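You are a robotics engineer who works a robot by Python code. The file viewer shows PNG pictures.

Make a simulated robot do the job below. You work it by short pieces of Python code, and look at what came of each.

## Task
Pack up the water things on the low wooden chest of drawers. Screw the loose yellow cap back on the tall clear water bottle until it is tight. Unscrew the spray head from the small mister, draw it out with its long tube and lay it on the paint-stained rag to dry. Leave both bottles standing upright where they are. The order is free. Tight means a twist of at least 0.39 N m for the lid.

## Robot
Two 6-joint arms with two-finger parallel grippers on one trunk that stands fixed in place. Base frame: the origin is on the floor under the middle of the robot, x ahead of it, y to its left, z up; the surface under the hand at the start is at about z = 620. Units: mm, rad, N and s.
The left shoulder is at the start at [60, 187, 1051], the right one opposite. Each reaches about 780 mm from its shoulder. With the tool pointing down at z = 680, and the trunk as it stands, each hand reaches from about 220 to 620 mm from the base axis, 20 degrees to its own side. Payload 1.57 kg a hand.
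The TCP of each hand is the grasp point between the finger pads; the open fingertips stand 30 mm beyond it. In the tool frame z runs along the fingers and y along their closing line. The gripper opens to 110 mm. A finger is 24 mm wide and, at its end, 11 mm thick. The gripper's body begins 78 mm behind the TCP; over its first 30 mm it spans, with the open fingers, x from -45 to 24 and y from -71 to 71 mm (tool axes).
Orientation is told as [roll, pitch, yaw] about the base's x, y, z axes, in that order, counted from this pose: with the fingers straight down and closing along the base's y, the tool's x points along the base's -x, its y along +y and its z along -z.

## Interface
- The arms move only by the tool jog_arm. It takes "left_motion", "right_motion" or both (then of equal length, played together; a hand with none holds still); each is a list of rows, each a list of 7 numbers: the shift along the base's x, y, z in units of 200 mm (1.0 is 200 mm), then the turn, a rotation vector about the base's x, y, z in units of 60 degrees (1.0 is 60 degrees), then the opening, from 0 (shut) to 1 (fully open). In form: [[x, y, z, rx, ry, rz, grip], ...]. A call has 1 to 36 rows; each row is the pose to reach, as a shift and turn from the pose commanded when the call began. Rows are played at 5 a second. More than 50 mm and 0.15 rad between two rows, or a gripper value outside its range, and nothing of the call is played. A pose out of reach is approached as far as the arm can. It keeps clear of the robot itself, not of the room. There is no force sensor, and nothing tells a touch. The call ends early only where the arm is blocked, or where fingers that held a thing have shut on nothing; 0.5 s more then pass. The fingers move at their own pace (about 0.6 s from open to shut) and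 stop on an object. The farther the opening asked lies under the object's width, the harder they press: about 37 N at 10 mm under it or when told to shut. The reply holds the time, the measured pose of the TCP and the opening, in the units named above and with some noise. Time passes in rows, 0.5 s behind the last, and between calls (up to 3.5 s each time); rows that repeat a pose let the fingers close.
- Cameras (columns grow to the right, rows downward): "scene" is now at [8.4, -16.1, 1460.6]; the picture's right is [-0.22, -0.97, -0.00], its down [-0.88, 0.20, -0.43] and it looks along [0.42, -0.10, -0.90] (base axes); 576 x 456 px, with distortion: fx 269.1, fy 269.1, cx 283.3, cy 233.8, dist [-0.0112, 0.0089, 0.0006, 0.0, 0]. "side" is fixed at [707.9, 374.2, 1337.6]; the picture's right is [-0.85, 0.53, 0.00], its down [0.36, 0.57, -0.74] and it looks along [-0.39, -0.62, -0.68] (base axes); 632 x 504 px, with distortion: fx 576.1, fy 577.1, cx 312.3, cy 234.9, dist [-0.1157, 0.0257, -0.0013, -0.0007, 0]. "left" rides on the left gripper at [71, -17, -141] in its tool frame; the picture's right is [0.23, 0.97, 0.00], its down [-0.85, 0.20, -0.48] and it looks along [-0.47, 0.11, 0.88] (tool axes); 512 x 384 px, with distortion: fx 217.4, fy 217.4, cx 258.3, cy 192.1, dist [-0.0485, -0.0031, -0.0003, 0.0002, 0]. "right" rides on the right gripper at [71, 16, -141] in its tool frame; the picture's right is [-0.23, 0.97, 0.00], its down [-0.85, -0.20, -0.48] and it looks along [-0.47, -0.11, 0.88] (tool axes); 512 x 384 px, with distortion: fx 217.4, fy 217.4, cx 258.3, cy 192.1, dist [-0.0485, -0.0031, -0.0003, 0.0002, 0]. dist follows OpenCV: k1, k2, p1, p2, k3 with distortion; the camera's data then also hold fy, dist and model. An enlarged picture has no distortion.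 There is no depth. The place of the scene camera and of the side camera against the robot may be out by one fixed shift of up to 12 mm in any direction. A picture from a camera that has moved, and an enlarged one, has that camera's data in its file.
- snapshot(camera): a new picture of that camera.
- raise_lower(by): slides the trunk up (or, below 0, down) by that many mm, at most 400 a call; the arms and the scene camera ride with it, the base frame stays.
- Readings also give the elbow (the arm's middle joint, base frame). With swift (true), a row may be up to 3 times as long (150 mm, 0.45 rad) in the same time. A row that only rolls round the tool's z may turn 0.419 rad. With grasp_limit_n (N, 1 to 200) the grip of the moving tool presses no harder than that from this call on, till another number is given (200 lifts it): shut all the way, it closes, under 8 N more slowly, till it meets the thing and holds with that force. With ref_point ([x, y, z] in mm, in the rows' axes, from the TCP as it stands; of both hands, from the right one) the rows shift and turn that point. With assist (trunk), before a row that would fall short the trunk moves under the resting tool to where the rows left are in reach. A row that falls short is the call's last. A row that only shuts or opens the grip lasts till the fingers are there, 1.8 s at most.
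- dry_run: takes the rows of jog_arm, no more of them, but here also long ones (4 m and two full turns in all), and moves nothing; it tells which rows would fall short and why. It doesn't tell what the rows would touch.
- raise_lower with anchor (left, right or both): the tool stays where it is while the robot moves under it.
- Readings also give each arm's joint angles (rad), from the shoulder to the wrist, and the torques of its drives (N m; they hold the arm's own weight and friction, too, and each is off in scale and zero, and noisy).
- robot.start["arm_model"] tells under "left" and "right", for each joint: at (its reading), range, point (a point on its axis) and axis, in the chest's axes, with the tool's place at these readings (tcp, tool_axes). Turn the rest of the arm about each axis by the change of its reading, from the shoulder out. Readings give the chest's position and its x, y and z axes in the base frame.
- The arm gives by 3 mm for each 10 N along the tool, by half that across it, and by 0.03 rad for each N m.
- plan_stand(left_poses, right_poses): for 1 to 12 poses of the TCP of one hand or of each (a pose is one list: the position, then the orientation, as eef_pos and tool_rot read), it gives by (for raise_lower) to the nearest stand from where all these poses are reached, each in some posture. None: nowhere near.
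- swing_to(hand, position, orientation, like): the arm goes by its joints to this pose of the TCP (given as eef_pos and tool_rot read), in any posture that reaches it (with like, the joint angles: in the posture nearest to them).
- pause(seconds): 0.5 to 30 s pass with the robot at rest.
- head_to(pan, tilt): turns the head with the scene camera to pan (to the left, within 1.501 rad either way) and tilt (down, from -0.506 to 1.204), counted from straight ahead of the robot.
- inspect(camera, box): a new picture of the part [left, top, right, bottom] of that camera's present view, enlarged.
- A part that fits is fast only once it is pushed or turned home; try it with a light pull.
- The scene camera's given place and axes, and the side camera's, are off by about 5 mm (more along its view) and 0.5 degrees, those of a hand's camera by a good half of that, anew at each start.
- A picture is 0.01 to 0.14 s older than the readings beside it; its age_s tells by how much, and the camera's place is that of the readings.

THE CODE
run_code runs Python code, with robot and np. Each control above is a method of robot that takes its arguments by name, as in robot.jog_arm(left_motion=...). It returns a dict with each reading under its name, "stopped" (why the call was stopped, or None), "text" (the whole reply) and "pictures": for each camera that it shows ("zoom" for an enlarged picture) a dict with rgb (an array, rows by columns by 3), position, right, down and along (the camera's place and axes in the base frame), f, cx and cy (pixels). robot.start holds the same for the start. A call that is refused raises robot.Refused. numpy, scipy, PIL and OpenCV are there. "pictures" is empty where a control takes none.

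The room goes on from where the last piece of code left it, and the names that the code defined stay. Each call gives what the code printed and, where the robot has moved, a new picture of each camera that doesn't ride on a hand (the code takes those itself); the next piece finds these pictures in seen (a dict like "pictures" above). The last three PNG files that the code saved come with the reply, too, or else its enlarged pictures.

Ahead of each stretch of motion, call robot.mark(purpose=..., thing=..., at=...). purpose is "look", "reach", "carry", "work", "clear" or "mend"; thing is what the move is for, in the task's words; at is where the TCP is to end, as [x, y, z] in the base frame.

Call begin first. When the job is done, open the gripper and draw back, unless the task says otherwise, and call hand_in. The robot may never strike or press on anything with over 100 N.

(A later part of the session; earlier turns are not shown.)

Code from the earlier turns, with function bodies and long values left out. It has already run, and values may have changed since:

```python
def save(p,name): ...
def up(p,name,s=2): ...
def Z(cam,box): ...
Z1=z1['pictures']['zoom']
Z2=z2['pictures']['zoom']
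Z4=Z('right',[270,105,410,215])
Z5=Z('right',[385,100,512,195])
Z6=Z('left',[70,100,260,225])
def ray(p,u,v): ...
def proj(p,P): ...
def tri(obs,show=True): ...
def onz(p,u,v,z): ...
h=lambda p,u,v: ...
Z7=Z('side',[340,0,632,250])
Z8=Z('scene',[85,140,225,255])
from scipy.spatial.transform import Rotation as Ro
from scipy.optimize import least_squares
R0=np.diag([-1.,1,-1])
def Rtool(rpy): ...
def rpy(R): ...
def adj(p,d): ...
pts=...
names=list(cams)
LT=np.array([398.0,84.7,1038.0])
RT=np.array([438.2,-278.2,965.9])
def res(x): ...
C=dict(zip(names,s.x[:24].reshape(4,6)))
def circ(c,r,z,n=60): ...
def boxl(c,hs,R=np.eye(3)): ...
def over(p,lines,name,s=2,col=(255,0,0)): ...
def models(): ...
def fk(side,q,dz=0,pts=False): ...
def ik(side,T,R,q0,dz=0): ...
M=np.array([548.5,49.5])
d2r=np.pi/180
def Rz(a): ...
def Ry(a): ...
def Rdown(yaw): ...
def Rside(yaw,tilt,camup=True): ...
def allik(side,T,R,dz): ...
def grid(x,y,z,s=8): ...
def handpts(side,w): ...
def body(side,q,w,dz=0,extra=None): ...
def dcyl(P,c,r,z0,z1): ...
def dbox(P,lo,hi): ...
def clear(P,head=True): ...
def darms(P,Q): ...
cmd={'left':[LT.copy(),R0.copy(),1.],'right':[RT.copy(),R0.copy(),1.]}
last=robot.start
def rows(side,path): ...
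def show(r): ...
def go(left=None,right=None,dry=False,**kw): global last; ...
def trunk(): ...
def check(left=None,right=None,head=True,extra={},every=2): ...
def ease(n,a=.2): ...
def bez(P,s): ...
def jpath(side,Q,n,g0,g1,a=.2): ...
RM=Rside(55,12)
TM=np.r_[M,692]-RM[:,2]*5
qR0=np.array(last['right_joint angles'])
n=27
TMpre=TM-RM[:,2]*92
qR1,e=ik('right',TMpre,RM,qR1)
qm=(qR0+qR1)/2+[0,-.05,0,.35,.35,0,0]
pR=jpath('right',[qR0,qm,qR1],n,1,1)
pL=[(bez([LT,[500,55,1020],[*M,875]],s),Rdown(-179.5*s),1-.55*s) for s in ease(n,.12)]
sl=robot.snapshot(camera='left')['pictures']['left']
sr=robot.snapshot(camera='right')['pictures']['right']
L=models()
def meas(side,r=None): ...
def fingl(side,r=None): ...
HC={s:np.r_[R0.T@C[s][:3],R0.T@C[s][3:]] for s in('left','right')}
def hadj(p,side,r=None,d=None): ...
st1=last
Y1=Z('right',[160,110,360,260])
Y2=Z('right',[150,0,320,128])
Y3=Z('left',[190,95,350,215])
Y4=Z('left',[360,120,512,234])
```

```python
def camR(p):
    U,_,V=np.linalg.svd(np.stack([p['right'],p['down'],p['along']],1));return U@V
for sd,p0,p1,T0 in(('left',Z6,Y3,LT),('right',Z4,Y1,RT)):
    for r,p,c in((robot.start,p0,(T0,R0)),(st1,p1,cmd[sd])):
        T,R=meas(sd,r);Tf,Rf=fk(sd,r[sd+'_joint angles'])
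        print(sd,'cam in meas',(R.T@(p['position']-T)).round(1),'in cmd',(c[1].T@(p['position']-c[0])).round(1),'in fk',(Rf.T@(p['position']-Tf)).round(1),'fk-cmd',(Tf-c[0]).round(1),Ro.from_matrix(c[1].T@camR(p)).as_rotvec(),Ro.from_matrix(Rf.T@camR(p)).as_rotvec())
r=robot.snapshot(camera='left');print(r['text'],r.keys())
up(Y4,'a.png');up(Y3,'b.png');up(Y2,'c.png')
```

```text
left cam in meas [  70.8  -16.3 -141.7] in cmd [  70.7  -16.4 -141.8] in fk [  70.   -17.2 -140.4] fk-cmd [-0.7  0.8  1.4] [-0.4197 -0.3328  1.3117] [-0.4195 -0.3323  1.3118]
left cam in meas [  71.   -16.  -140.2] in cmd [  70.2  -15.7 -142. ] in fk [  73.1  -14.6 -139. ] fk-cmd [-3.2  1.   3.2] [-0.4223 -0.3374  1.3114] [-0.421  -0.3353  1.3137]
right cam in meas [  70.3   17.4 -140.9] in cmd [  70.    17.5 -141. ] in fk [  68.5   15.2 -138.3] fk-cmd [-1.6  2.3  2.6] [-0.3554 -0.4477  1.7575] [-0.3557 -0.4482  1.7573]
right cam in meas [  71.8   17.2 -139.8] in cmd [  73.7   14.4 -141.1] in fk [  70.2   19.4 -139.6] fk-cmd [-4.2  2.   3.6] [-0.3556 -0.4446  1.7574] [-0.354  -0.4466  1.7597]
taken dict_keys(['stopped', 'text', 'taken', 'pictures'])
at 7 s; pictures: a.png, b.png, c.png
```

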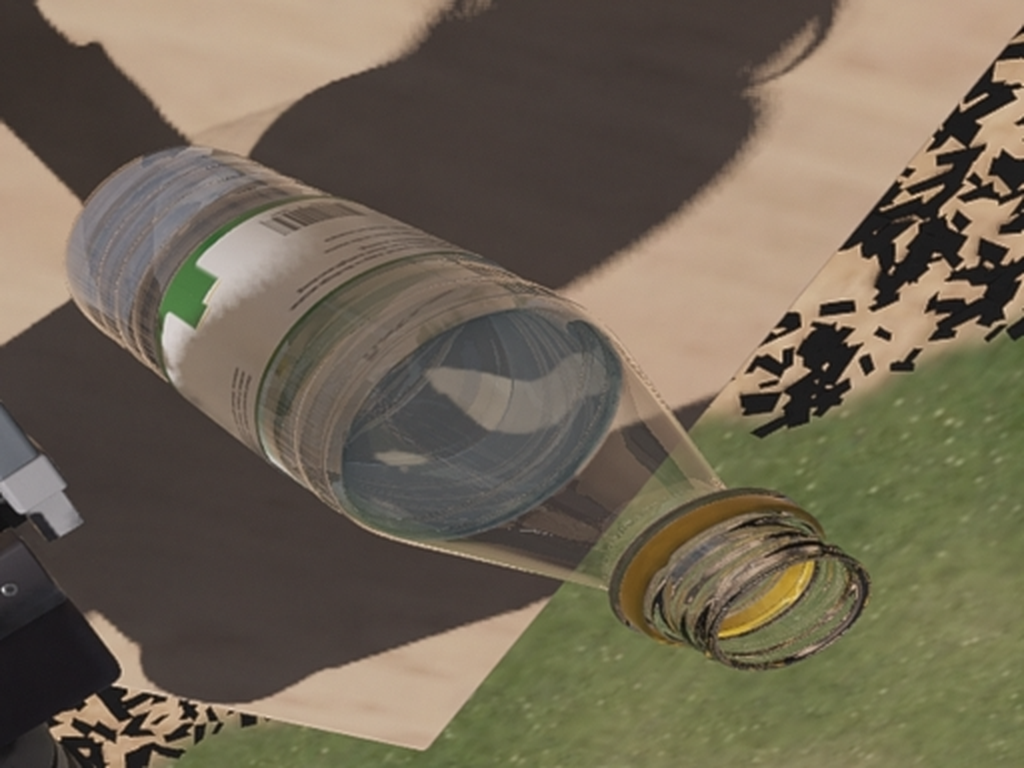

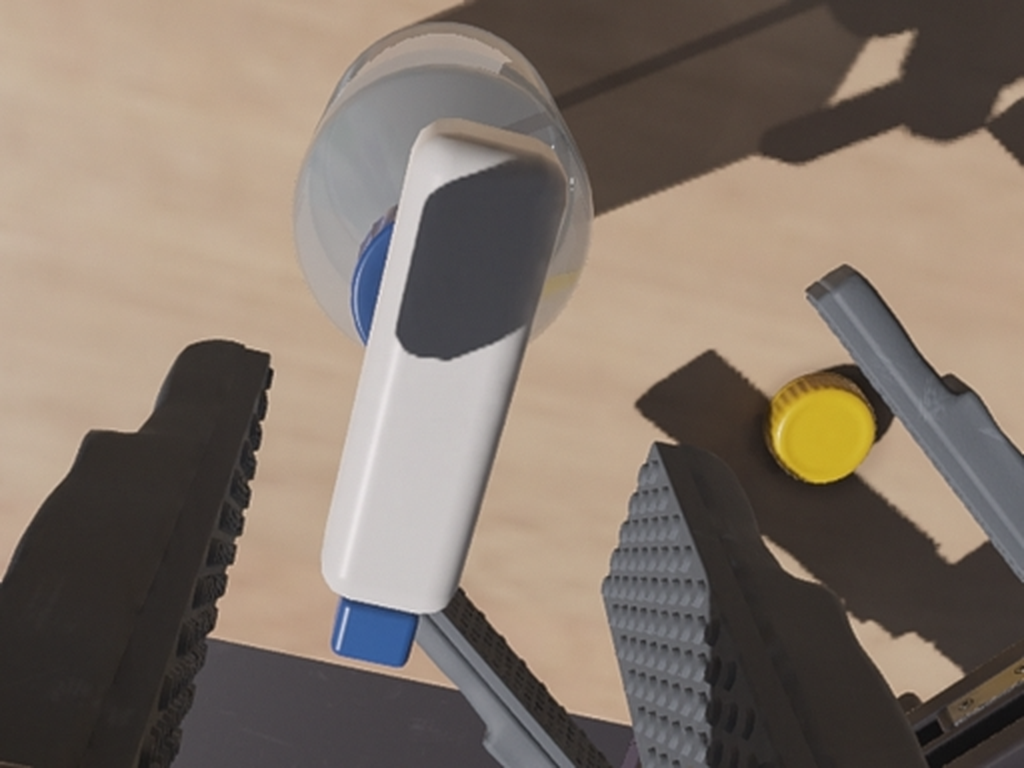

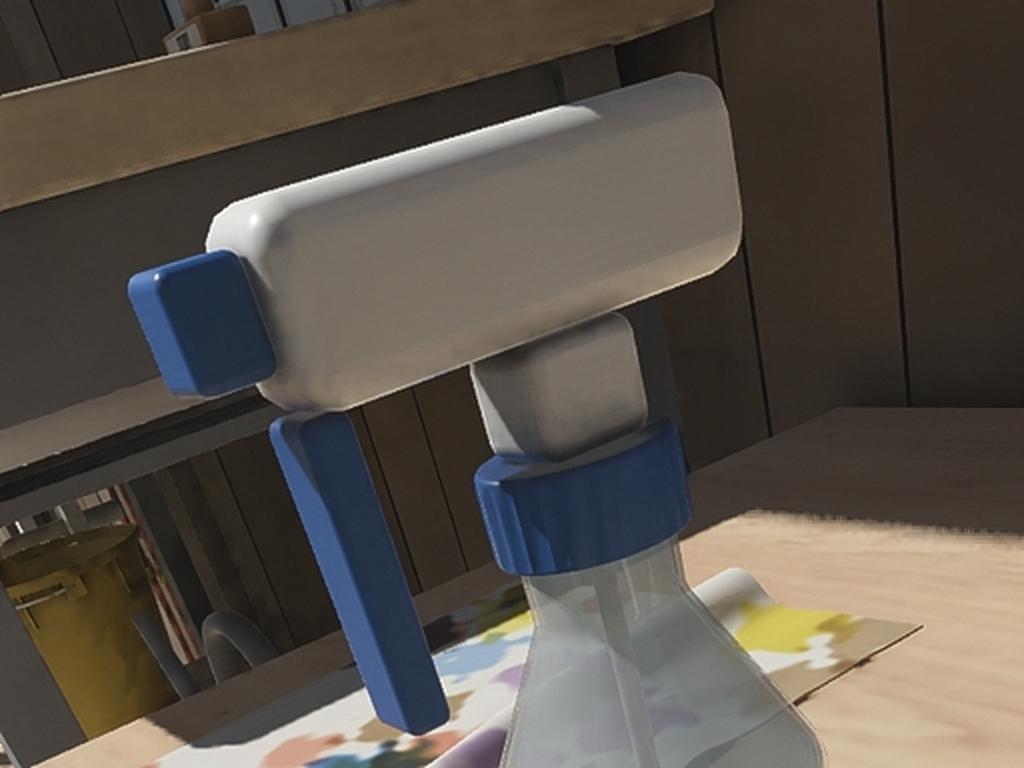

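```python
CT={'left':np.array([71,-16.6,-141.]),'right':np.array([71,16.4,-141.])}
def nomR(s):
    a=-1 if s=='left' else 1
    U,_,V=np.linalg.svd(np.stack([[-a*.2272,.9738,0],[-.8556,-a*.1996,-.4776],[-.465,-a*.1085,.8786]],1));return U@V
CR={s:nomR(s) for s in CT}
def toolfromcam(p,s):
    R=camR(p)@CR[s].T;return np.array(p['position'])-R@CT[s],R
def cadj(p,n,Cc=None):
    d=(Cc or CC)[n]
    if n in CT:
        R=toolfromcam(p,n)[1];d=np.r_[R@d[:3],R@d[3:]]
    return adj(p,d)
pts['cap']+=[('left',)+h(Y3,825,435)]
pts['mouth']+=[('left',)+h(Y4,788,611)]
pts['t1']+=[('left',)+h(Y4,427,750)]
pts['noz']+=[('left',)+h(Y3,375,635)]
pts['r2']+=[('right',)+h(Y1,232,297)]
pts['r3']=[('right',)+h(Y2,921,625),('scene',)+h(Z8,761,172)]
pts['trig']=[('side',)+h(Z2,732,362),('right',)+h(Z5,552,258),('scene',)+h(Z1,256,540),('right',)+h(Y2,414,720)]
pts['tube']=[('right',)+h(Z5,175,297),('right',)+h(Y1,587,455)]
silM=[('right',)+h(Y1,*a) for a in((380,235),(450,440),(672,150),(705,380))]+[('side',)+h(Z2,*a) for a in((390,600),(417,790),(721,580),(726,780))]+[('right',)+h(Z5,*a) for a in((300,212),(480,260),(160,412),(330,488))]+[('scene',)+h(Z1,*a) for a in((180,530),(222,645),(350,505),(375,600))]
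silC=[('right',)+h(Y2,484,522),('right',)+h(Y2,685,475),('side',)+h(Z2,460,425),('side',)+h(Z2,633,400)]
rimM=[('left',)+h(Y3,*a) for a in((294,215),(593,215),(345,330),(545,330))]
rimC=[('left',)+h(Y3,*a) for a in((352,297),(364,340))]
fin=[('right',Y1,162,336,1,-1,110),('right',Y1,211,456,-1,-1,110),('right',Y1,847,187,1,1,110),('right',Y1,857,323,-1,1,110),('right',Z4,403,293,1,1,110),
     ('left',Y3,269,353,1,-1,49.3),('left',Y3,654,442,1,1,49.3),('left',Y3,604,592,-1,1,49.3),('left',Z6,684,281,1,-1,110)]
seenfin=[('side',Z7,186,692,'left',Z6,-1,-1),('side',Z7,256,664,'left',Z6,1,-1),('side',Z7,492,943,'left',Z6,-1,1),('scene',Z8,679,331,'left',Z6,1,1),('left',Y3,818,303,'right',Y1,1,1)]
def fproj(p,P):
    if 'dist' in p: return proj(p,P)[0]
    d=P-p['position'];z=d@p['along'];return np.array([d@p['right']/z*p['f']+p['cx'],d@p['down']/z*p['f']+p['cy']])
def axd(p,u,v,c):
    o,d=ray(p,u,v);n=np.array([-d[1],d[0]]);return abs((c-o[:2])@n/np.linalg.norm(n))
X0=np.array([tri([o[1:] for o in v],False) for v in pts.values()])
def res(x):
    r=[];Cc=dict(zip(names,x[:24].reshape(4,6)));m=x[24:26];rm,rc,fw,fd,fz=x[26:31];X=x[31:].reshape(-1,3);cache={}
    def A(p,n):
        if id(p) not in cache: cache[id(p)]=cadj(p,n,Cc)
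        return cache[id(p)]
    for i,n in enumerate(names):
        sp,sr_=(6,0.005) if i<2 else (2,0.0035)
        r+=list(Cc[n][:3]/sp)+list(Cc[n][3:]/sr_)
    for P,(k,v) in zip(X,pts.items()):
        for n,p,u,w in v:
            r+=list((fproj(A(p,n),P)-[u,w])/p['f']/(0.004 if ('dist' in p or k in('trig','tube','noz')) else 0.0015))
    for n,p,u,w in silM: r.append((axd(A(p,n),u,w,m)-rm)/.8)
    for n,p,u,w in silC: r.append((axd(A(p,n),u,w,m)-rc)/.4)
    for n,p,u,w in rimM: r.append((np.linalg.norm(onz(A(p,n),u,w,720)[:2]-m)-rm)/.6)
    for n,p,u,w,sx,sy,W in fin:
        T,R=toolfromcam(p,n);r+=list((fproj(A(p,n),T+R@[sx*fw,sy*(W/2+fd),fz])-h(p,u,w)[1:])/p['f']/.002)
    for n,p,u,w,s,ph,sx,sy in seenfin:
        T,R=toolfromcam(ph,s);r+=list((fproj(A(p,n),T+R@[sx*fw,sy*(55+fd),fz])-h(p,u,w)[1:])/p['f']/.003)
    r+=[(X[1,2]-X[4,2])/1.,(X[1,2]-620)/3.,(fw-12)/1,(fd-1)/1,(fz-30)/1]
    return np.array(r)
s=least_squares(res,np.r_[np.zeros(24),M,32,16.5,12,1,30,X0.ravel()],loss='soft_l1',x_scale=np.r_[np.tile([1,1,1,.002,.002,.002],4),np.ones(X0.size+7)])
CC=dict(zip(names,s.x[:24].reshape(4,6)));print(s.cost,len(s.fun),np.abs(s.fun).max())
print(CC);print(s.x[24:31]);PT=dict(zip(pts,s.x[31:].reshape(-1,3).round(1)));print(PT)
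print(toolfromcam(Y3,'left')[0],cmd['left'][0],toolfromcam(Y1,'right')[0],cmd['right'][0])
```

```text
19.931003303299136 157 1.998343042974029
{'scene': array([-2.3523,  1.1375, -1.3609, -0.0011, -0.0058,  0.0022]), 'side': array([ 2.4047,  4.6876,  3.4236, -0.0014, -0.0003, -0.0063]), 'right': array([-0.3698,  0.0667,  3.7606,  0.0048,  0.0025, -0.0018]), 'left': array([-2.0129, -0.4325, -0.2849, -0.0005, -0.0045, -0.0015])}
[551.2475  49.4167  32.6915  16.6847  11.6802   1.1324  28.2292]
{'cap': array([500.3, -81. , 634.8]), 'knot': array([ 469.6, -171.4,  622.7]), 'mouth': array([ 550.5, -200.7,  834.2]), 'noz': array([499.8,  49.3, 809.6]), 't1': array([ 380.7, -418.1,  622.8]), 'r2': array([520.4, 204.1, 622.4]), 'r1': array([487.4, 487.5, 625.5]), 'r3': array([811.5, 231.7, 622.8]), 'trig': array([510.3,  49.8, 745.9]), 'tube': array([542.9,  35.6, 630.8])}
[547.1821  48.7044 876.2705] [548.5  49.5 875. ] [493.0388 -26.8394 714.8838] [494.0789 -28.2214 712.1674]
at 7 s; pictures: none, as the robot has not moved
```

```python
M=np.array([551.0,49.4]);B=np.array([550.3,-200.7]);CP=np.array([500.1,-81.0])
TM=np.r_[M,692]-RM[:,2]*5+[.8,-.8,-2]
TL=np.r_[M,812]+[1.0,.6,-1]
n=7;a0=cmd['left'];b0=cmd['right']
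pR=[(bez([b0[0],TM],s),RM,1-.2*s**2) for s in ease(n,.4)]
pL=[(bez([a0[0],np.r_[TL[:2],850],TL],s),Rdown(-179.5-.5*s),.45-.07*s) for s in ease(n,.4)]
pR+=[(TM,RM,.74),(TM,RM,0)];pL+=[pL[-1]]*2
robot.mark(purpose='reach',thing='small mister and its spray head',at=[float(v) for v in TM])
go(pL,pR,grasp_limit_n=30)
st2=last
def mister(M,dz=0,az=180):
    R=Rz(az-180);c=np.r_[M,dz]
    return [circ(M,32.6,626),circ(M,32.6,720),circ(M,16.7,760+dz),circ(M,16.7,775+dz)]+boxl(c+R@[-6,0,802],[38,11,13],R)+boxl(c+R@[-50,0,803],[6,6,7],R)
X1=Z('right',[150,0,330,135]);X2=Z('left',[190,95,350,215]);X3=Z('side',[215,325,365,485])
L=mister(M)
over(cadj(X1,'right'),L+fingl('left'),'a.png');over(cadj(X2,'left'),L+fingl('left'),'b.png');over(cadj(X3,'side'),L,'c.png')
```

```text
t 9.8 stopped None chest [2.2, -1.2, 1050.3]
left [551.0, 49.9, 813.6] err [-1.  -0.1  2.6] [-0.001 -0.001  0.001] w 43.1 
   q [-0.274, 1.112, 0.0, 0.956, -0.002, 1.07, -2.866] tq [-1.62, -15.63, 0.05, -4.6, -0.03, 0.12, -0.08]
right [547.2, 46.0, 693.2] err [-1.8  1.4  2.2] [0.002 0.003 0.002] w 64.7 
   q [-0.11, 1.672, 0.0, 1.316, 2.255, 1.265, 0.124] tq [-0.67, -11.37, -0.93, -1.94, 0.35, 1.21, -0.02]
at 10 s; pictures: scene, side, a.png, b.png, c.png
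```

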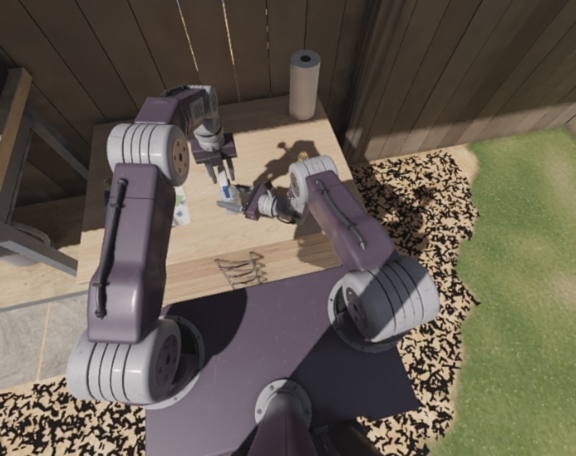

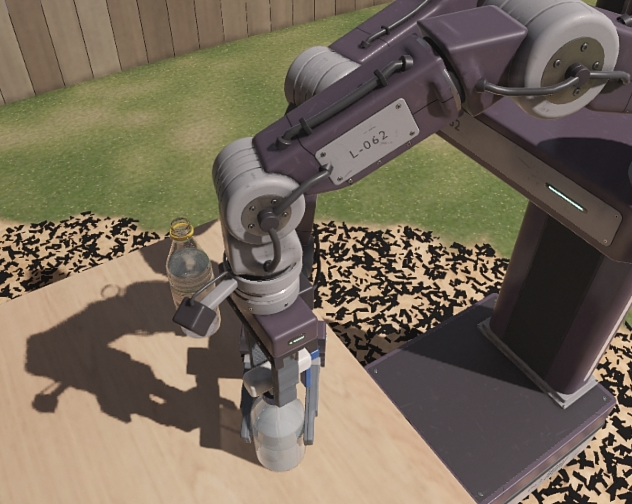

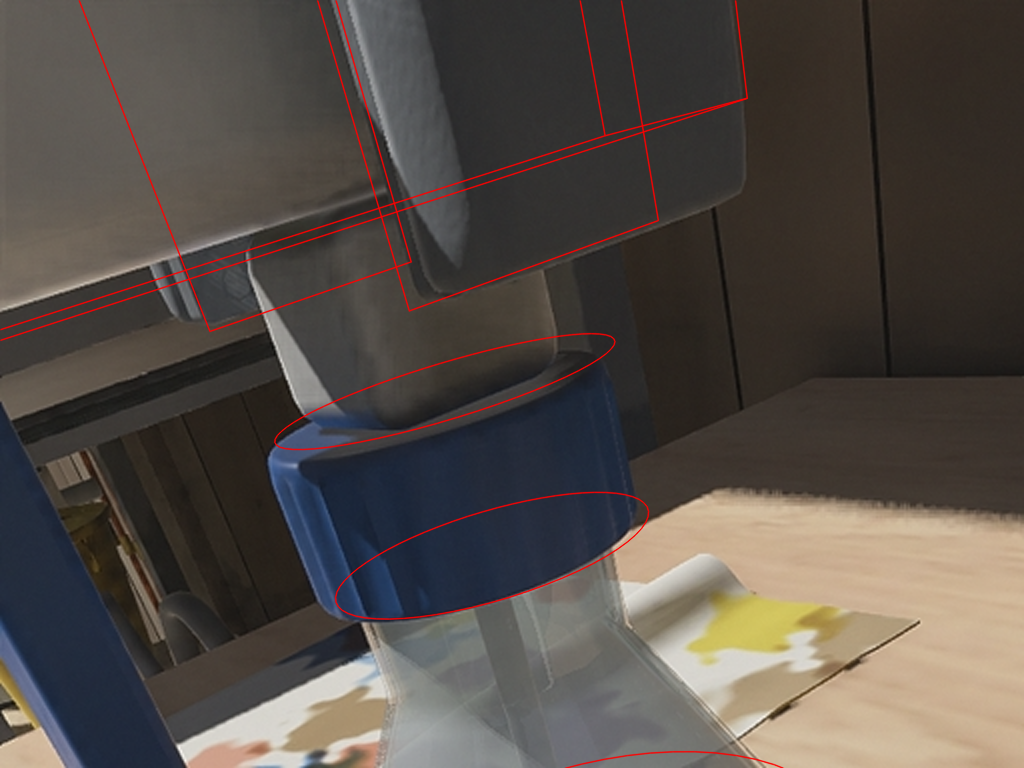

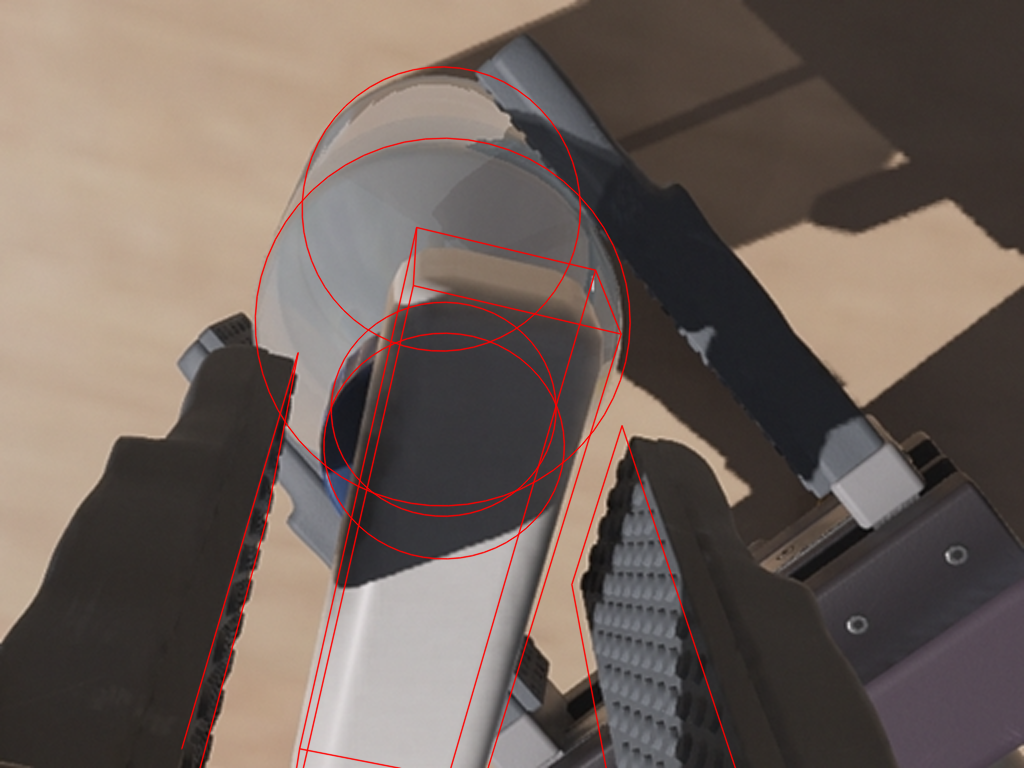

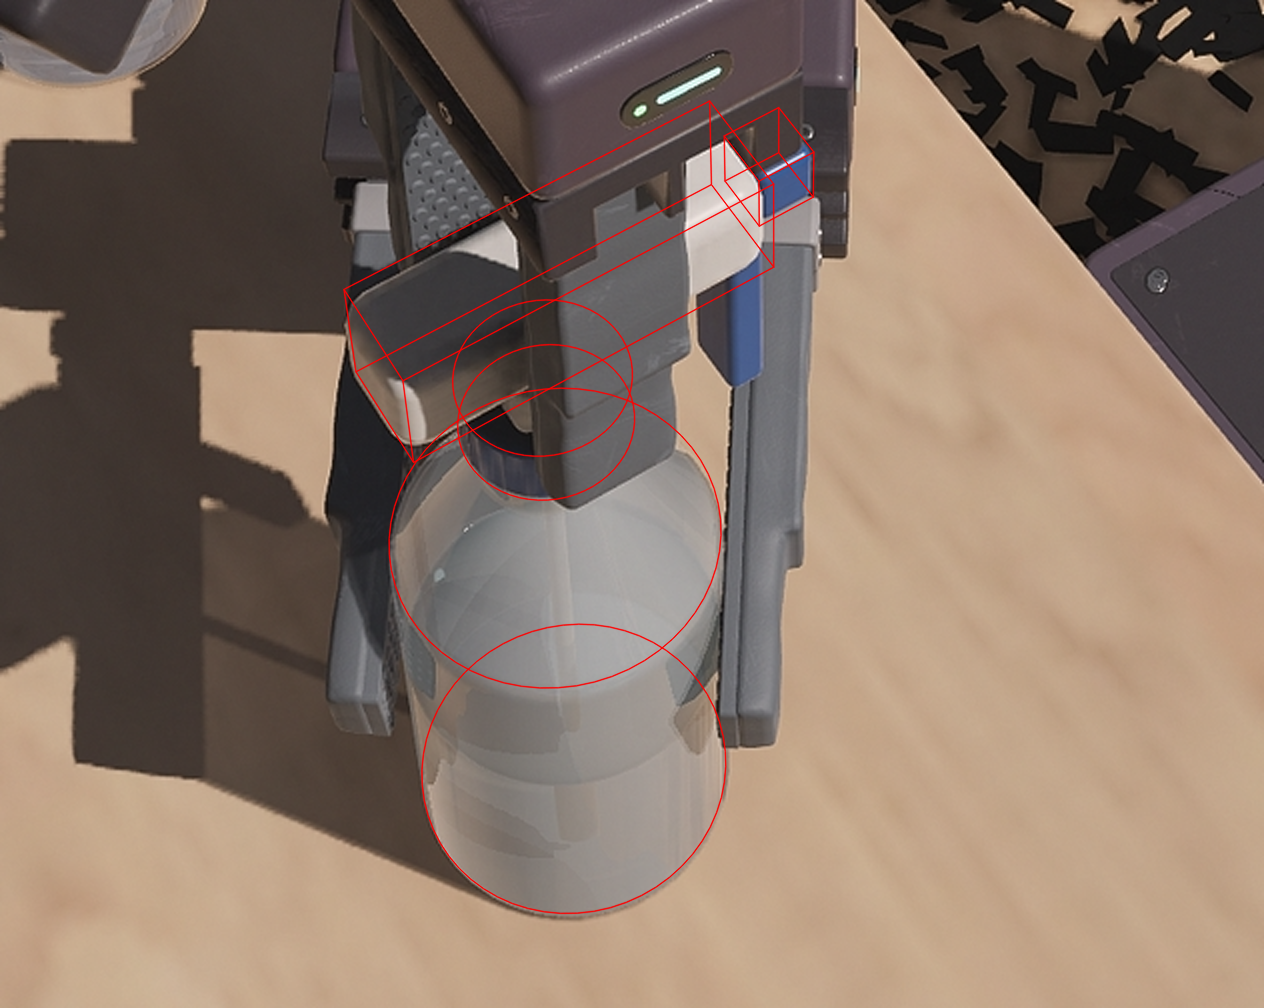

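```python
robot.mark(purpose='work',thing='spray head of the small mister',at=[float(v) for v in TL])
angs=[3,10,22,40,60,80,100,120]
pL=[(TL,Rdown(-180),0)]+[(TL+[0,0,1.2*a/120],Rdown(-180+a),0) for a in angs]
try: go(pL,grasp_limit_n=200)
except robot.Refused as e: print('refused',e)
X4=Z('right',[150,0,330,135]);X5=Z('left',[190,95,350,215])
up(X1,'a.png');up(X4,'b.png');up(X5,'c.png')
print(toolfromcam(X2,'left')[0],toolfromcam(X5,'left')[0],toolfromcam(X1,'right')[0],toolfromcam(X4,'right')[0])
```

```text
t 12.2 stopped None chest [2.2, 0.2, 1049.7]
left [550.7, 52.1, 814.8] err [-1.3  2.1  2.6] [0.004 0.003 0.001] w 22.7 
   q [-0.272, 1.11, 0.0, 0.955, -0.003, 1.079, -0.773] tq [-3.56, -13.67, 0.11, -4.12, 0.72, -0.66, 0.02]
right [546.8, 45.0, 694.8] err [-2.2  0.4  3.8] [ 0.004 -0.     0.002] w 64.2 
   q [-0.108, 1.677, 0.0, 1.311, 2.255, 1.265, 0.124] tq [-2.19, -11.33, -0.51, -1.77, -0.32, 1.12, 0.04]
[550.3657  49.3719 811.82  ] [550.7719  51.3963 814.6169] [547.1503  46.1956 694.5641] [548.737   44.5881 693.1832]
at 12 s; pictures: scene, side, a.png, b.png, c.png
```

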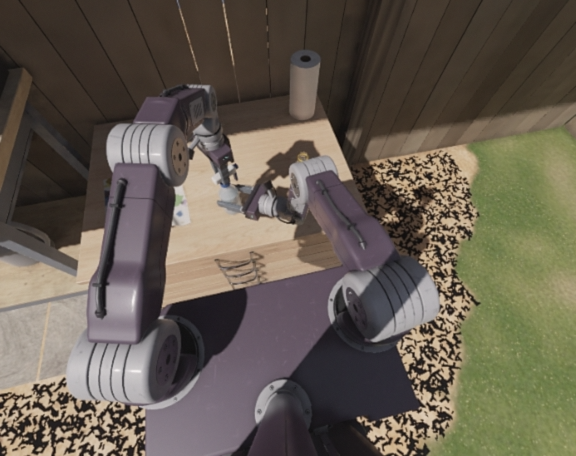

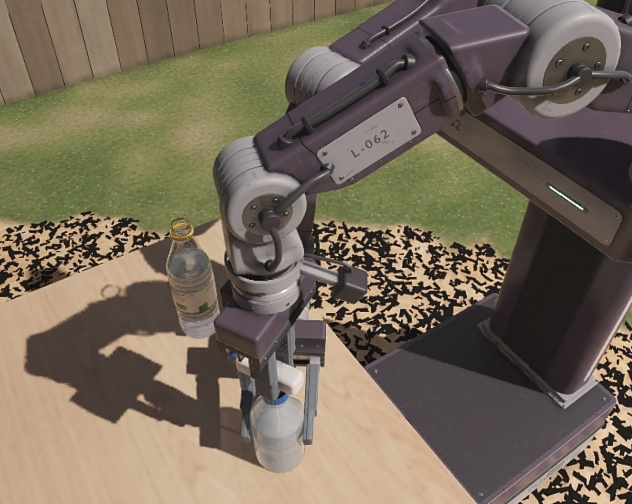

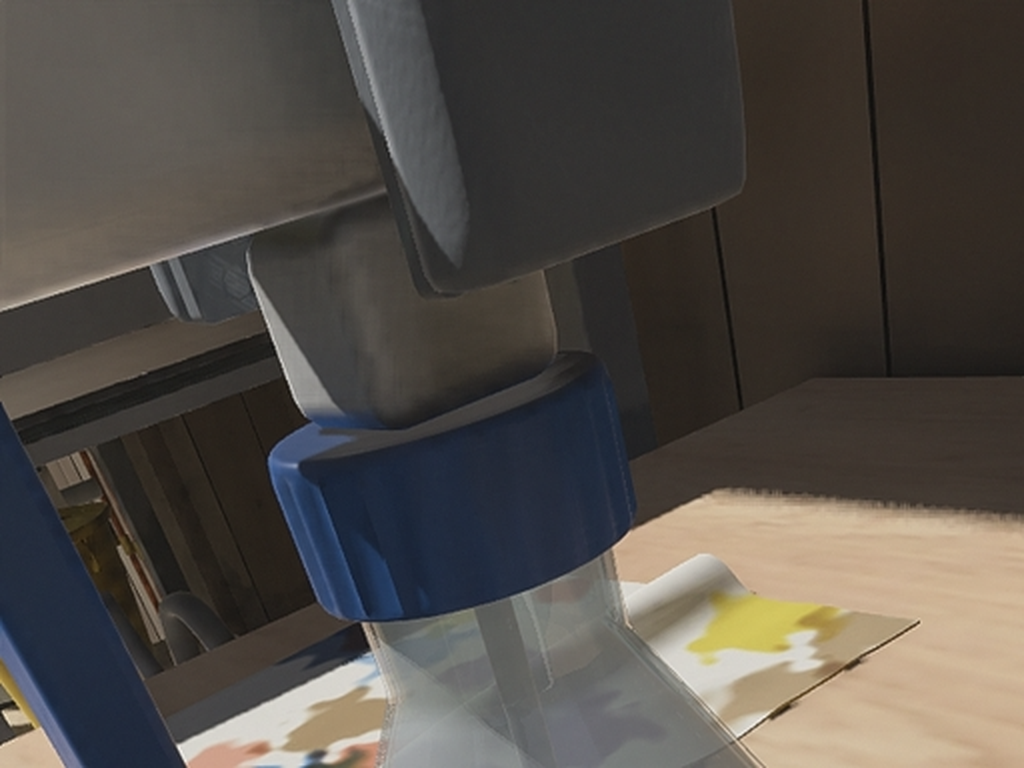

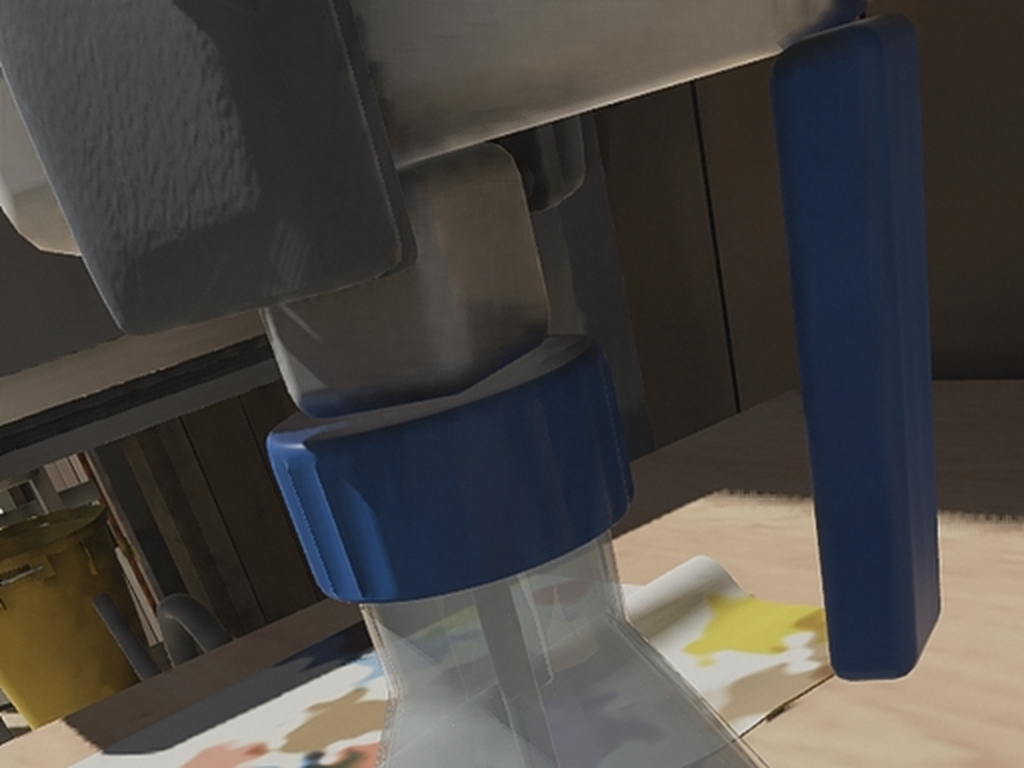

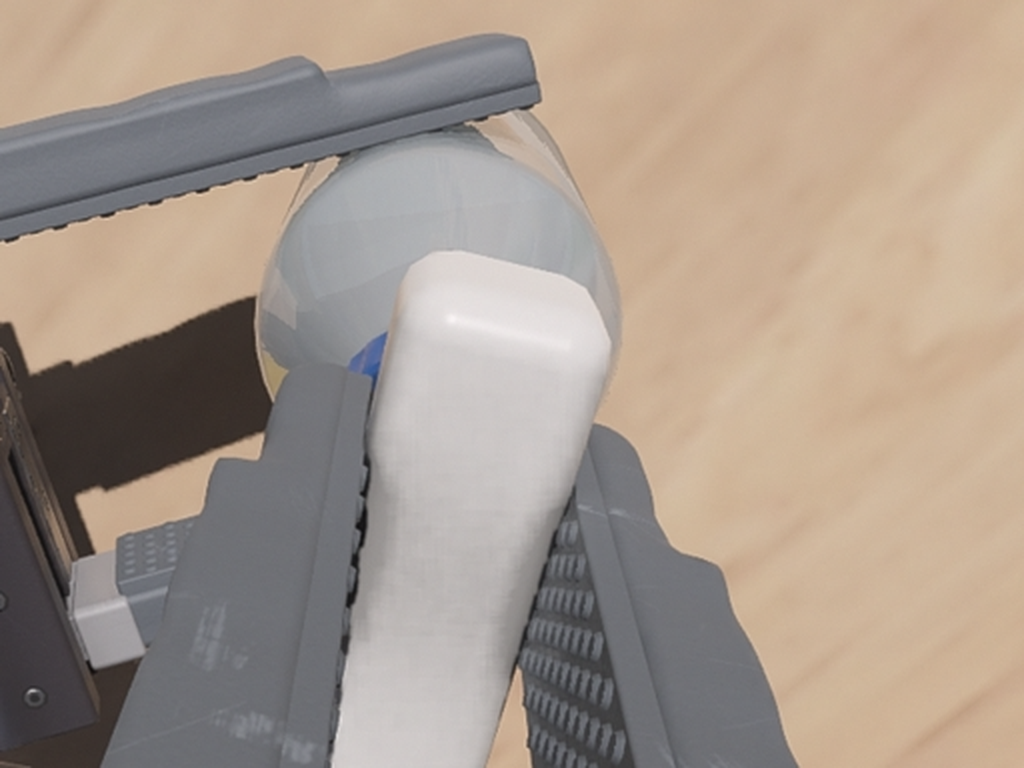

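```python
angs=list(np.linspace(120,330,11)[1:])
pL=[(TL+[0,.5*min(1,(a-120)/80),1.2+(7.2-1.2)*(a-120)/210],Rdown(-180+a),0) for a in angs]
try: go(pL)
except robot.Refused as e: print('refused',e)
X6=Z('right',[150,0,330,135]);X7=Z('left',[190,95,350,215])
up(X6,'b.png');up(X7,'c.png')
```

```text
t 14.7 stopped None chest [1.0, 1.2, 1050.6]
left [551.4, 51.8, 818.8] err [-0.6  1.3  0.6] [-0.001  0.002  0.002] w 22.7 
   q [-0.271, 1.103, 0.0, 0.949, 0.002, 1.089, 2.89] tq [-1.51, -16.15, 0.12, -4.25, 0.05, 0.12, -0.07]
right [547.7, 47.1, 693.6] err [-1.3  2.5  2.6] [ 0.002 -0.001  0.003] w 64.2 
   q [-0.112, 1.676, 0.0, 1.314, 2.26, 1.267, 0.119] tq [0.11, -11.17, -0.5, -1.8, 0.4, 0.49, 0.11]
at 15 s; pictures: scene, side, b.png, c.png
```

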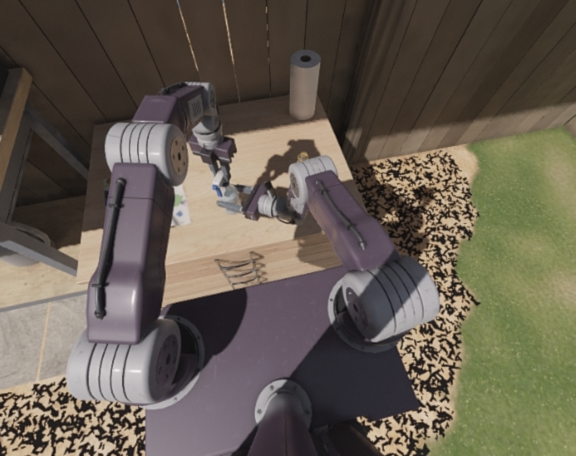

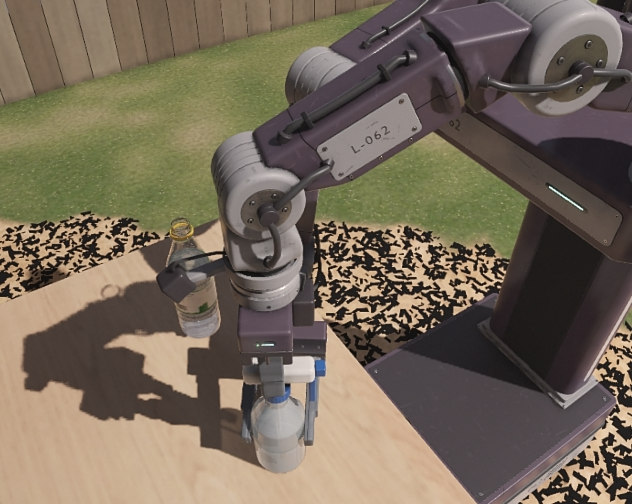

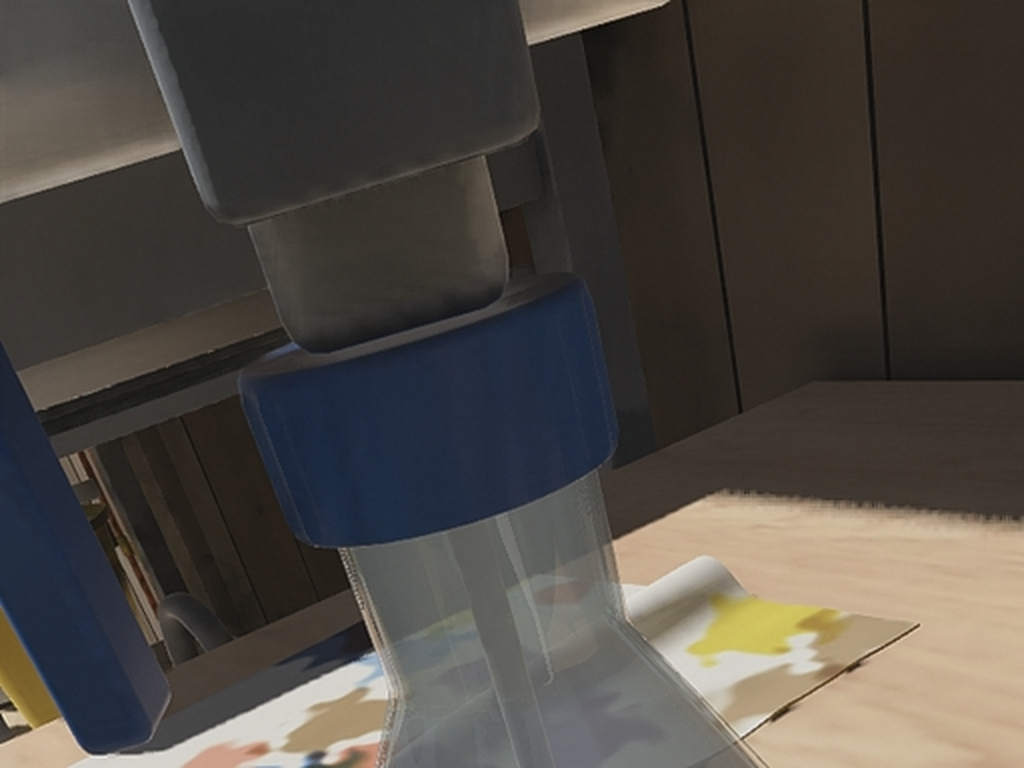

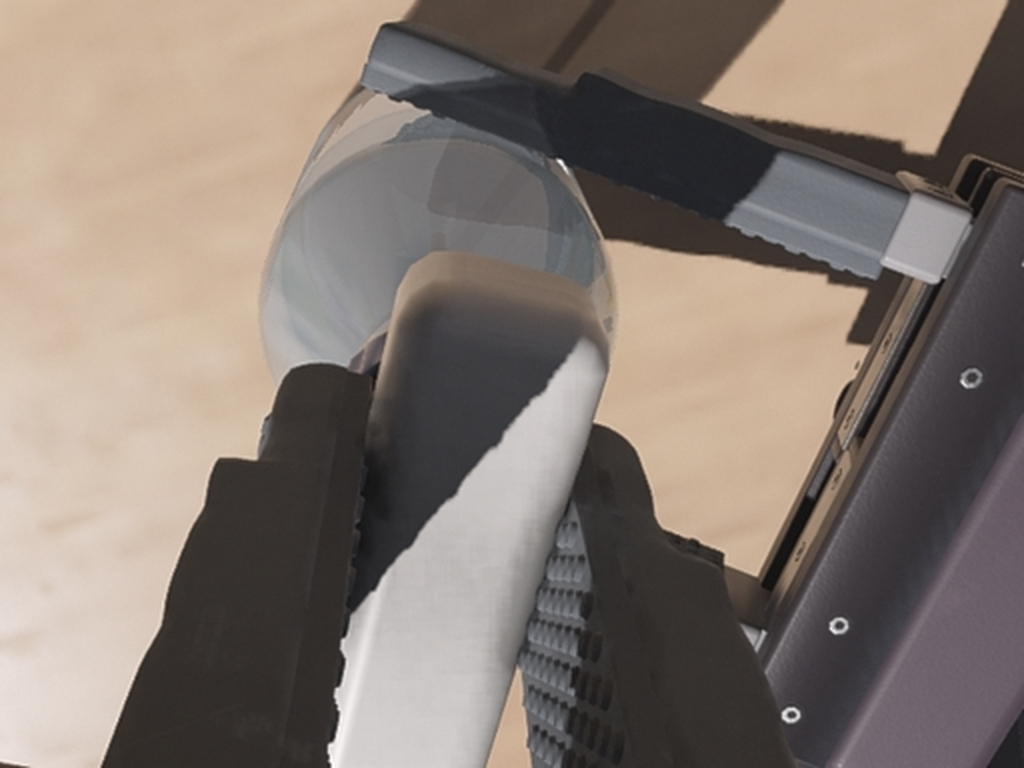

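```python
p=cadj(Z7,'side');T0_,R0_=LT,R0
def onplane(p,u,v,P,n):
    o,d=ray(p,u,v);return o+d*((np.array(P)-o)@n)/(d@n)
for xx in(45,50,55,60):
    print(xx,[ (R0.T@(onplane(*h(p,*a),LT+[xx,0,0],np.array([1,0,0]))-LT)).round().tolist() for a in((238,228),(340,287),(325,452),(226,397))])
for pp,n_,a in((Y1,'right',(587,455)),(Z5,'right',(175,297))):
    q_=cadj(pp,n_);o,d=ray(*h(q_,*a));nn=np.r_[d[:2],0];print('tube tip',onplane(*h(q_,*a),np.r_[M,0],nn))
def dirv(a): return np.array([np.cos(a*d2r),np.sin(a*d2r),0])
def Rtilt(yaw,al): return Rz(yaw)@Ry(-al)@R0
OFFL=np.array([1.0,0.2,-1.5])
GP=np.array([-2.5,0,21])
for al in(25,30,35):
    RG=Rtilt(60,al);Hc=np.r_[M,807]+12*dirv(150);TG=Hc-RG@GP+OFFL
    q,e=ik('left',TG,RG,last['left_joint angles']);print(al,RG[:,2],RG[:,0],q,e,darms(body('left',q,110),body('right',np.array(last['right_joint angles']),65)))
```

```text
45 [[-45.0, -16.0, -119.0], [-45.0, 14.0, -119.0], [-45.0, 16.0, -86.0], [-45.0, -14.0, -84.0]]
50 [[-50.0, -10.0, -122.0], [-50.0, 20.0, -123.0], [-50.0, 21.0, -90.0], [-50.0, -8.0, -88.0]]
55 [[-55.0, -4.0, -126.0], [-55.0, 25.0, -126.0], [-55.0, 27.0, -94.0], [-55.0, -3.0, -92.0]]
60 [[-60.0, 2.0, -129.0], [-60.0, 30.0, -130.0], [-60.0, 32.0, -98.0], [-60.0, 3.0, -96.0]]
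tube tip [551.2717  49.2316 616.2307]
tube tip [551.2048  49.2793 608.9041]
25 [ 0.2113  0.366  -0.9063] [-0.4532 -0.7849 -0.4226] [-0.4982  1.0343  0.      1.1857 -0.5334  0.9805  1.8604] 9.226587250840401e-13 23
30 [ 0.25   0.433 -0.866] [-0.433 -0.75  -0.5  ] [-0.5403  1.0575  0.      1.184  -0.6314  1.01    1.961 ] 4.2475667094353904e-13 9
35 [ 0.2868  0.4967 -0.8192] [-0.4096 -0.7094 -0.5736] [-0.5802  1.0885  0.      1.1728 -0.7206  1.0508  2.0512] 2.372863350809548e-13 0
at 15 s; pictures: none, as the robot has not moved
```

```python
def handpts(side,w):
    cy=-17 if side=='left' else 16
    P=[grid((-12,12),(s*w/2,s*(w/2+11)),(0,30),5) for s in(-1,1)]+[grid((-14,14),(s*w/2,s*(w/2+16)),(-95,0)) for s in(-1,1)]
    P+=[grid((-28,28),(-66,66),(-140,-78),12),grid((-45,-25),(-16,16),(-120,-84)),grid((50,105),(cy-20,cy+20),(-180,-130),10)]
    return np.vstack(P)
al=22
RG=Rtilt(60,al);Hc=np.r_[M,807]+12*dirv(150);TG=Hc-RG@GP+OFFL
T1=cmd['left'][0]+[0,-.3,-2]
pL=[(T1,Rdown(150),0),(T1,Rdown(150),.5)]
n=15
for i,s in enumerate(ease(n,.2)):
    pL.append((bez([T1,np.r_[Hc[:2],822]+OFFL,TG,TG],s),Rtilt(150-90*s,al*s),min(1,.5+.25*(i+1))))
check(pL,head=False,every=3)
def dhead(T,R,w,Hc,az):
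    P=(handpts('left',w)@R.T+T-OFFL-Hc)@Rz(az);P=np.c_[P,np.zeros(len(P))]
    return round(min(dbox(P,[-44,-11.5,-13],[32,11.5,13]),dbox(P,[32,-6,-6],[44,6,8])),1)
print([dhead(T,R,110*g,Hc,150) for T,R,g in pL[1:]])
go(pL,dry=True);
```

```text
0  l [552, 50, 816] [-0.27, 1.12, 0.93, 0.0, 1.09, 2.89] e0 [172, 11, 166, 190] arms 74
3  l [550, 51, 817] [-0.28, 1.14, 0.88, -0.01, 1.15, 2.78] e0 [163, 39, 166, 164] arms 39
6  l [544, 52, 820] [-0.31, 1.2, 0.76, -0.08, 1.28, 2.47] e0 [173, 36, 168, 172] arms 39
9  l [540, 50, 822] [-0.36, 1.2, 0.76, -0.18, 1.3, 2.19] e0 [140, 31, 170, 185] arms 55
12  l [537, 48, 824] [-0.42, 1.13, 0.93, -0.31, 1.18, 1.96] e0 [119, 30, 171, 198] arms 64
15  l [537, 47, 824] [-0.47, 1.03, 1.15, -0.45, 1.0, 1.81] e0 [118, 32, 171, 196] arms 37
16  l [537, 47, 824] [-0.47, 1.02, 1.18, -0.47, 0.97, 1.8] e0 [120, 32, 171, 195] arms 33
max step [np.float64(2.3086314134639356), 0.12600728573194345]
[np.float64(15.5), np.float64(28.7), np.float64(41.2), np.float64(38.4), np.float64(34.0), np.float64(28.7), np.float64(22.7), np.float64(16.7), np.float64(11.7), np.float64(8.9), np.float64(7.3), np.float64(6.8), np.float64(7.4), np.float64(8.8), np.float64(10.2), np.float64(11.0)]
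every row is in reach
at 15 s; pictures: scene, side
```

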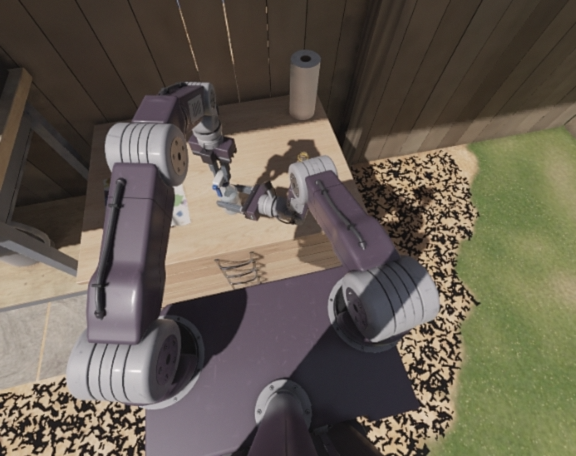

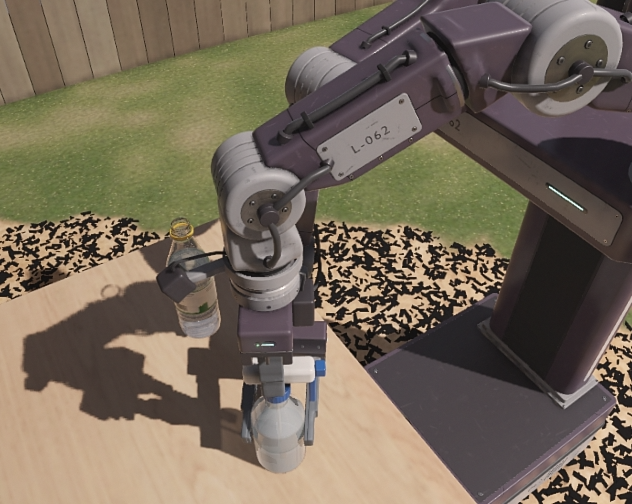

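```python
robot.mark(purpose='reach',thing='spray head of the small mister',at=[float(v) for v in TG])
go(pL[:2])
X8=Z('right',[150,0,330,135]);X9=Z('left',[160,95,380,260])
up(X8,'b.png');over(cadj(X9,'left'),mister(M,4.5,150)[2:],'c.png')
```

```text
t 15.3 stopped None chest [0.9, 1.2, 1050.5]
left [550.7, 51.0, 818.0] err [-1.3  0.8  1.8] [-0.001  0.002  0.002] w 55.1 
   q [-0.271, 1.107, 0.0, 0.948, 0.002, 1.087, 2.889] tq [-1.69, -15.72, 0.25, -4.57, -0.01, 0.14, -0.11]
right [547.8, 47.1, 693.6] err [-1.2  2.5  2.6] [ 0.003 -0.001  0.005] w 64.2 
   q [-0.112, 1.676, 0.0, 1.314, 2.26, 1.267, 0.119] tq [-0.15, -10.64, -0.51, -1.16, 0.43, 0.43, 0.03]
at 15 s; pictures: scene, side, b.png, c.png
```

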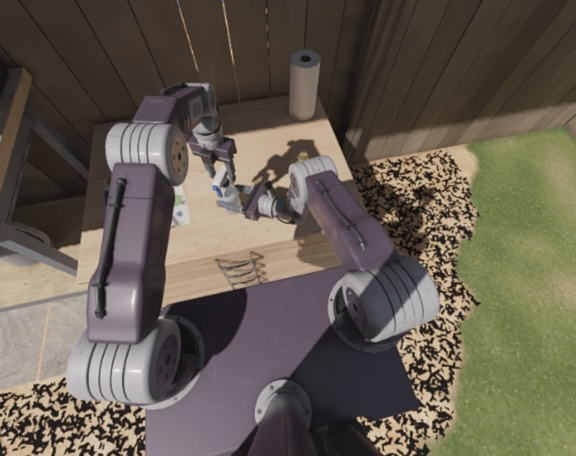

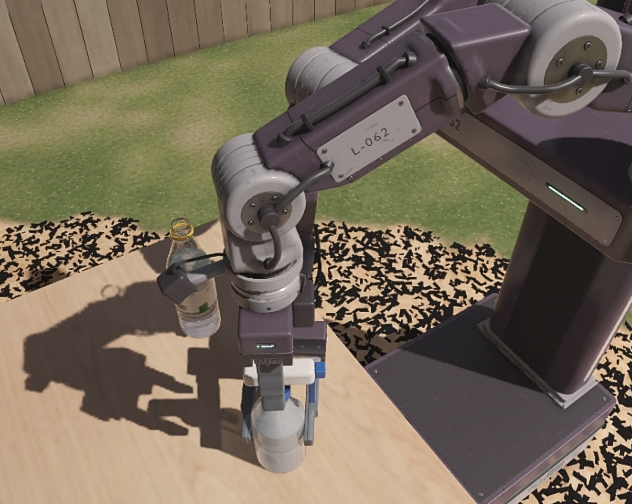

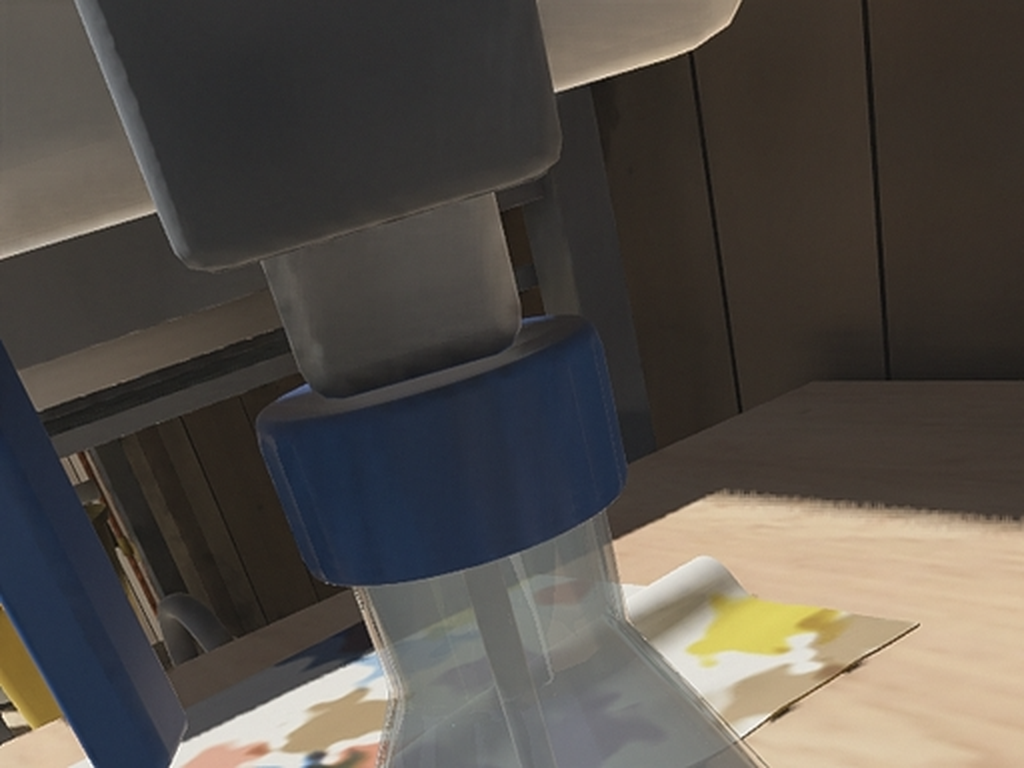

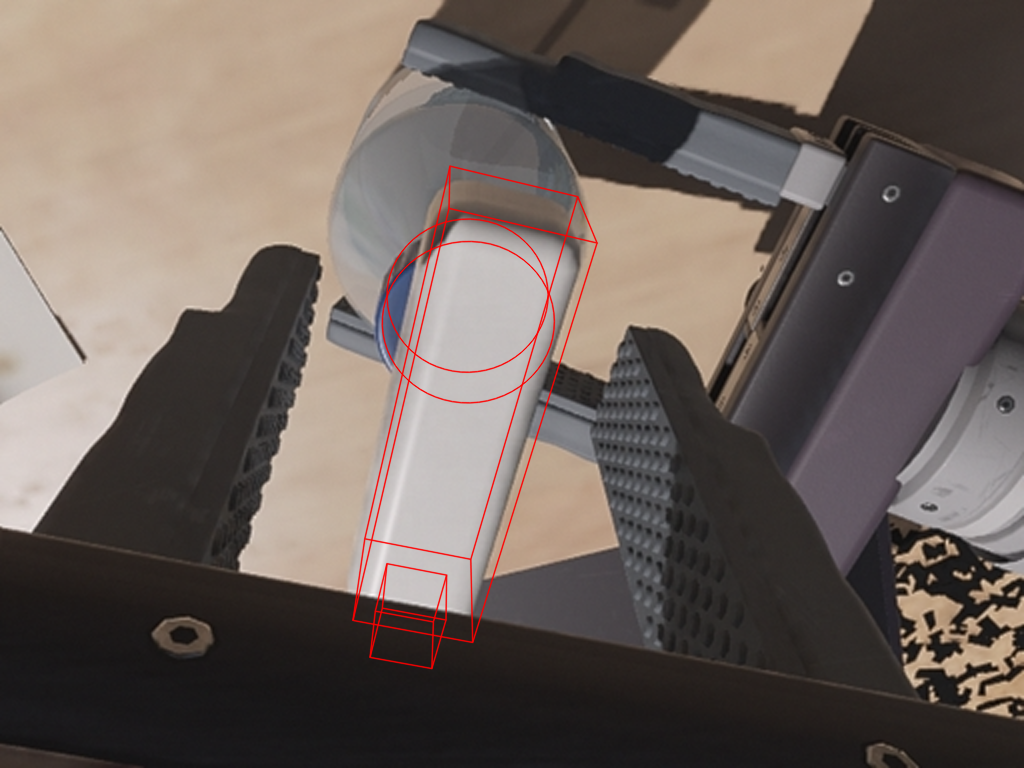

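```python
dd=np.array([-.5,.6,-1.]);pp=[(T+dd*(i+1)/15,R,g) for i,(T,R,g) in enumerate(pL[2:])];TG=TG+dd
go(pp)
X10=Z('right',[90,0,400,232]);X11=Z('left',[160,95,380,260]);X12=Z('side',[215,315,365,475])
up(X10,'a.png');up(X11,'b.png');up(X12,'c.png')
```

```text
t 18.8 stopped None chest [0.7, 1.0, 1050.5]
left [534.1, 49.0, 825.4] err [-1.9  1.6  2.4] [0.    0.002 0.002] w 110.0 
   q [-0.469, 1.007, 0.0, 1.211, -0.473, 0.958, 1.799] tq [-1.23, -14.7, 0.03, -4.38, -0.29, 0.3, -0.11]
right [547.8, 47.0, 693.6] err [-1.2  2.4  2.6] [ 0.003 -0.001  0.005] w 64.2 
   q [-0.112, 1.676, 0.0, 1.312, 2.26, 1.265, 0.12] tq [0.29, -10.74, -0.54, -0.91, 0.45, 0.42, 0.0]
at 19 s; pictures: scene, side, a.png, b.png, c.png
```

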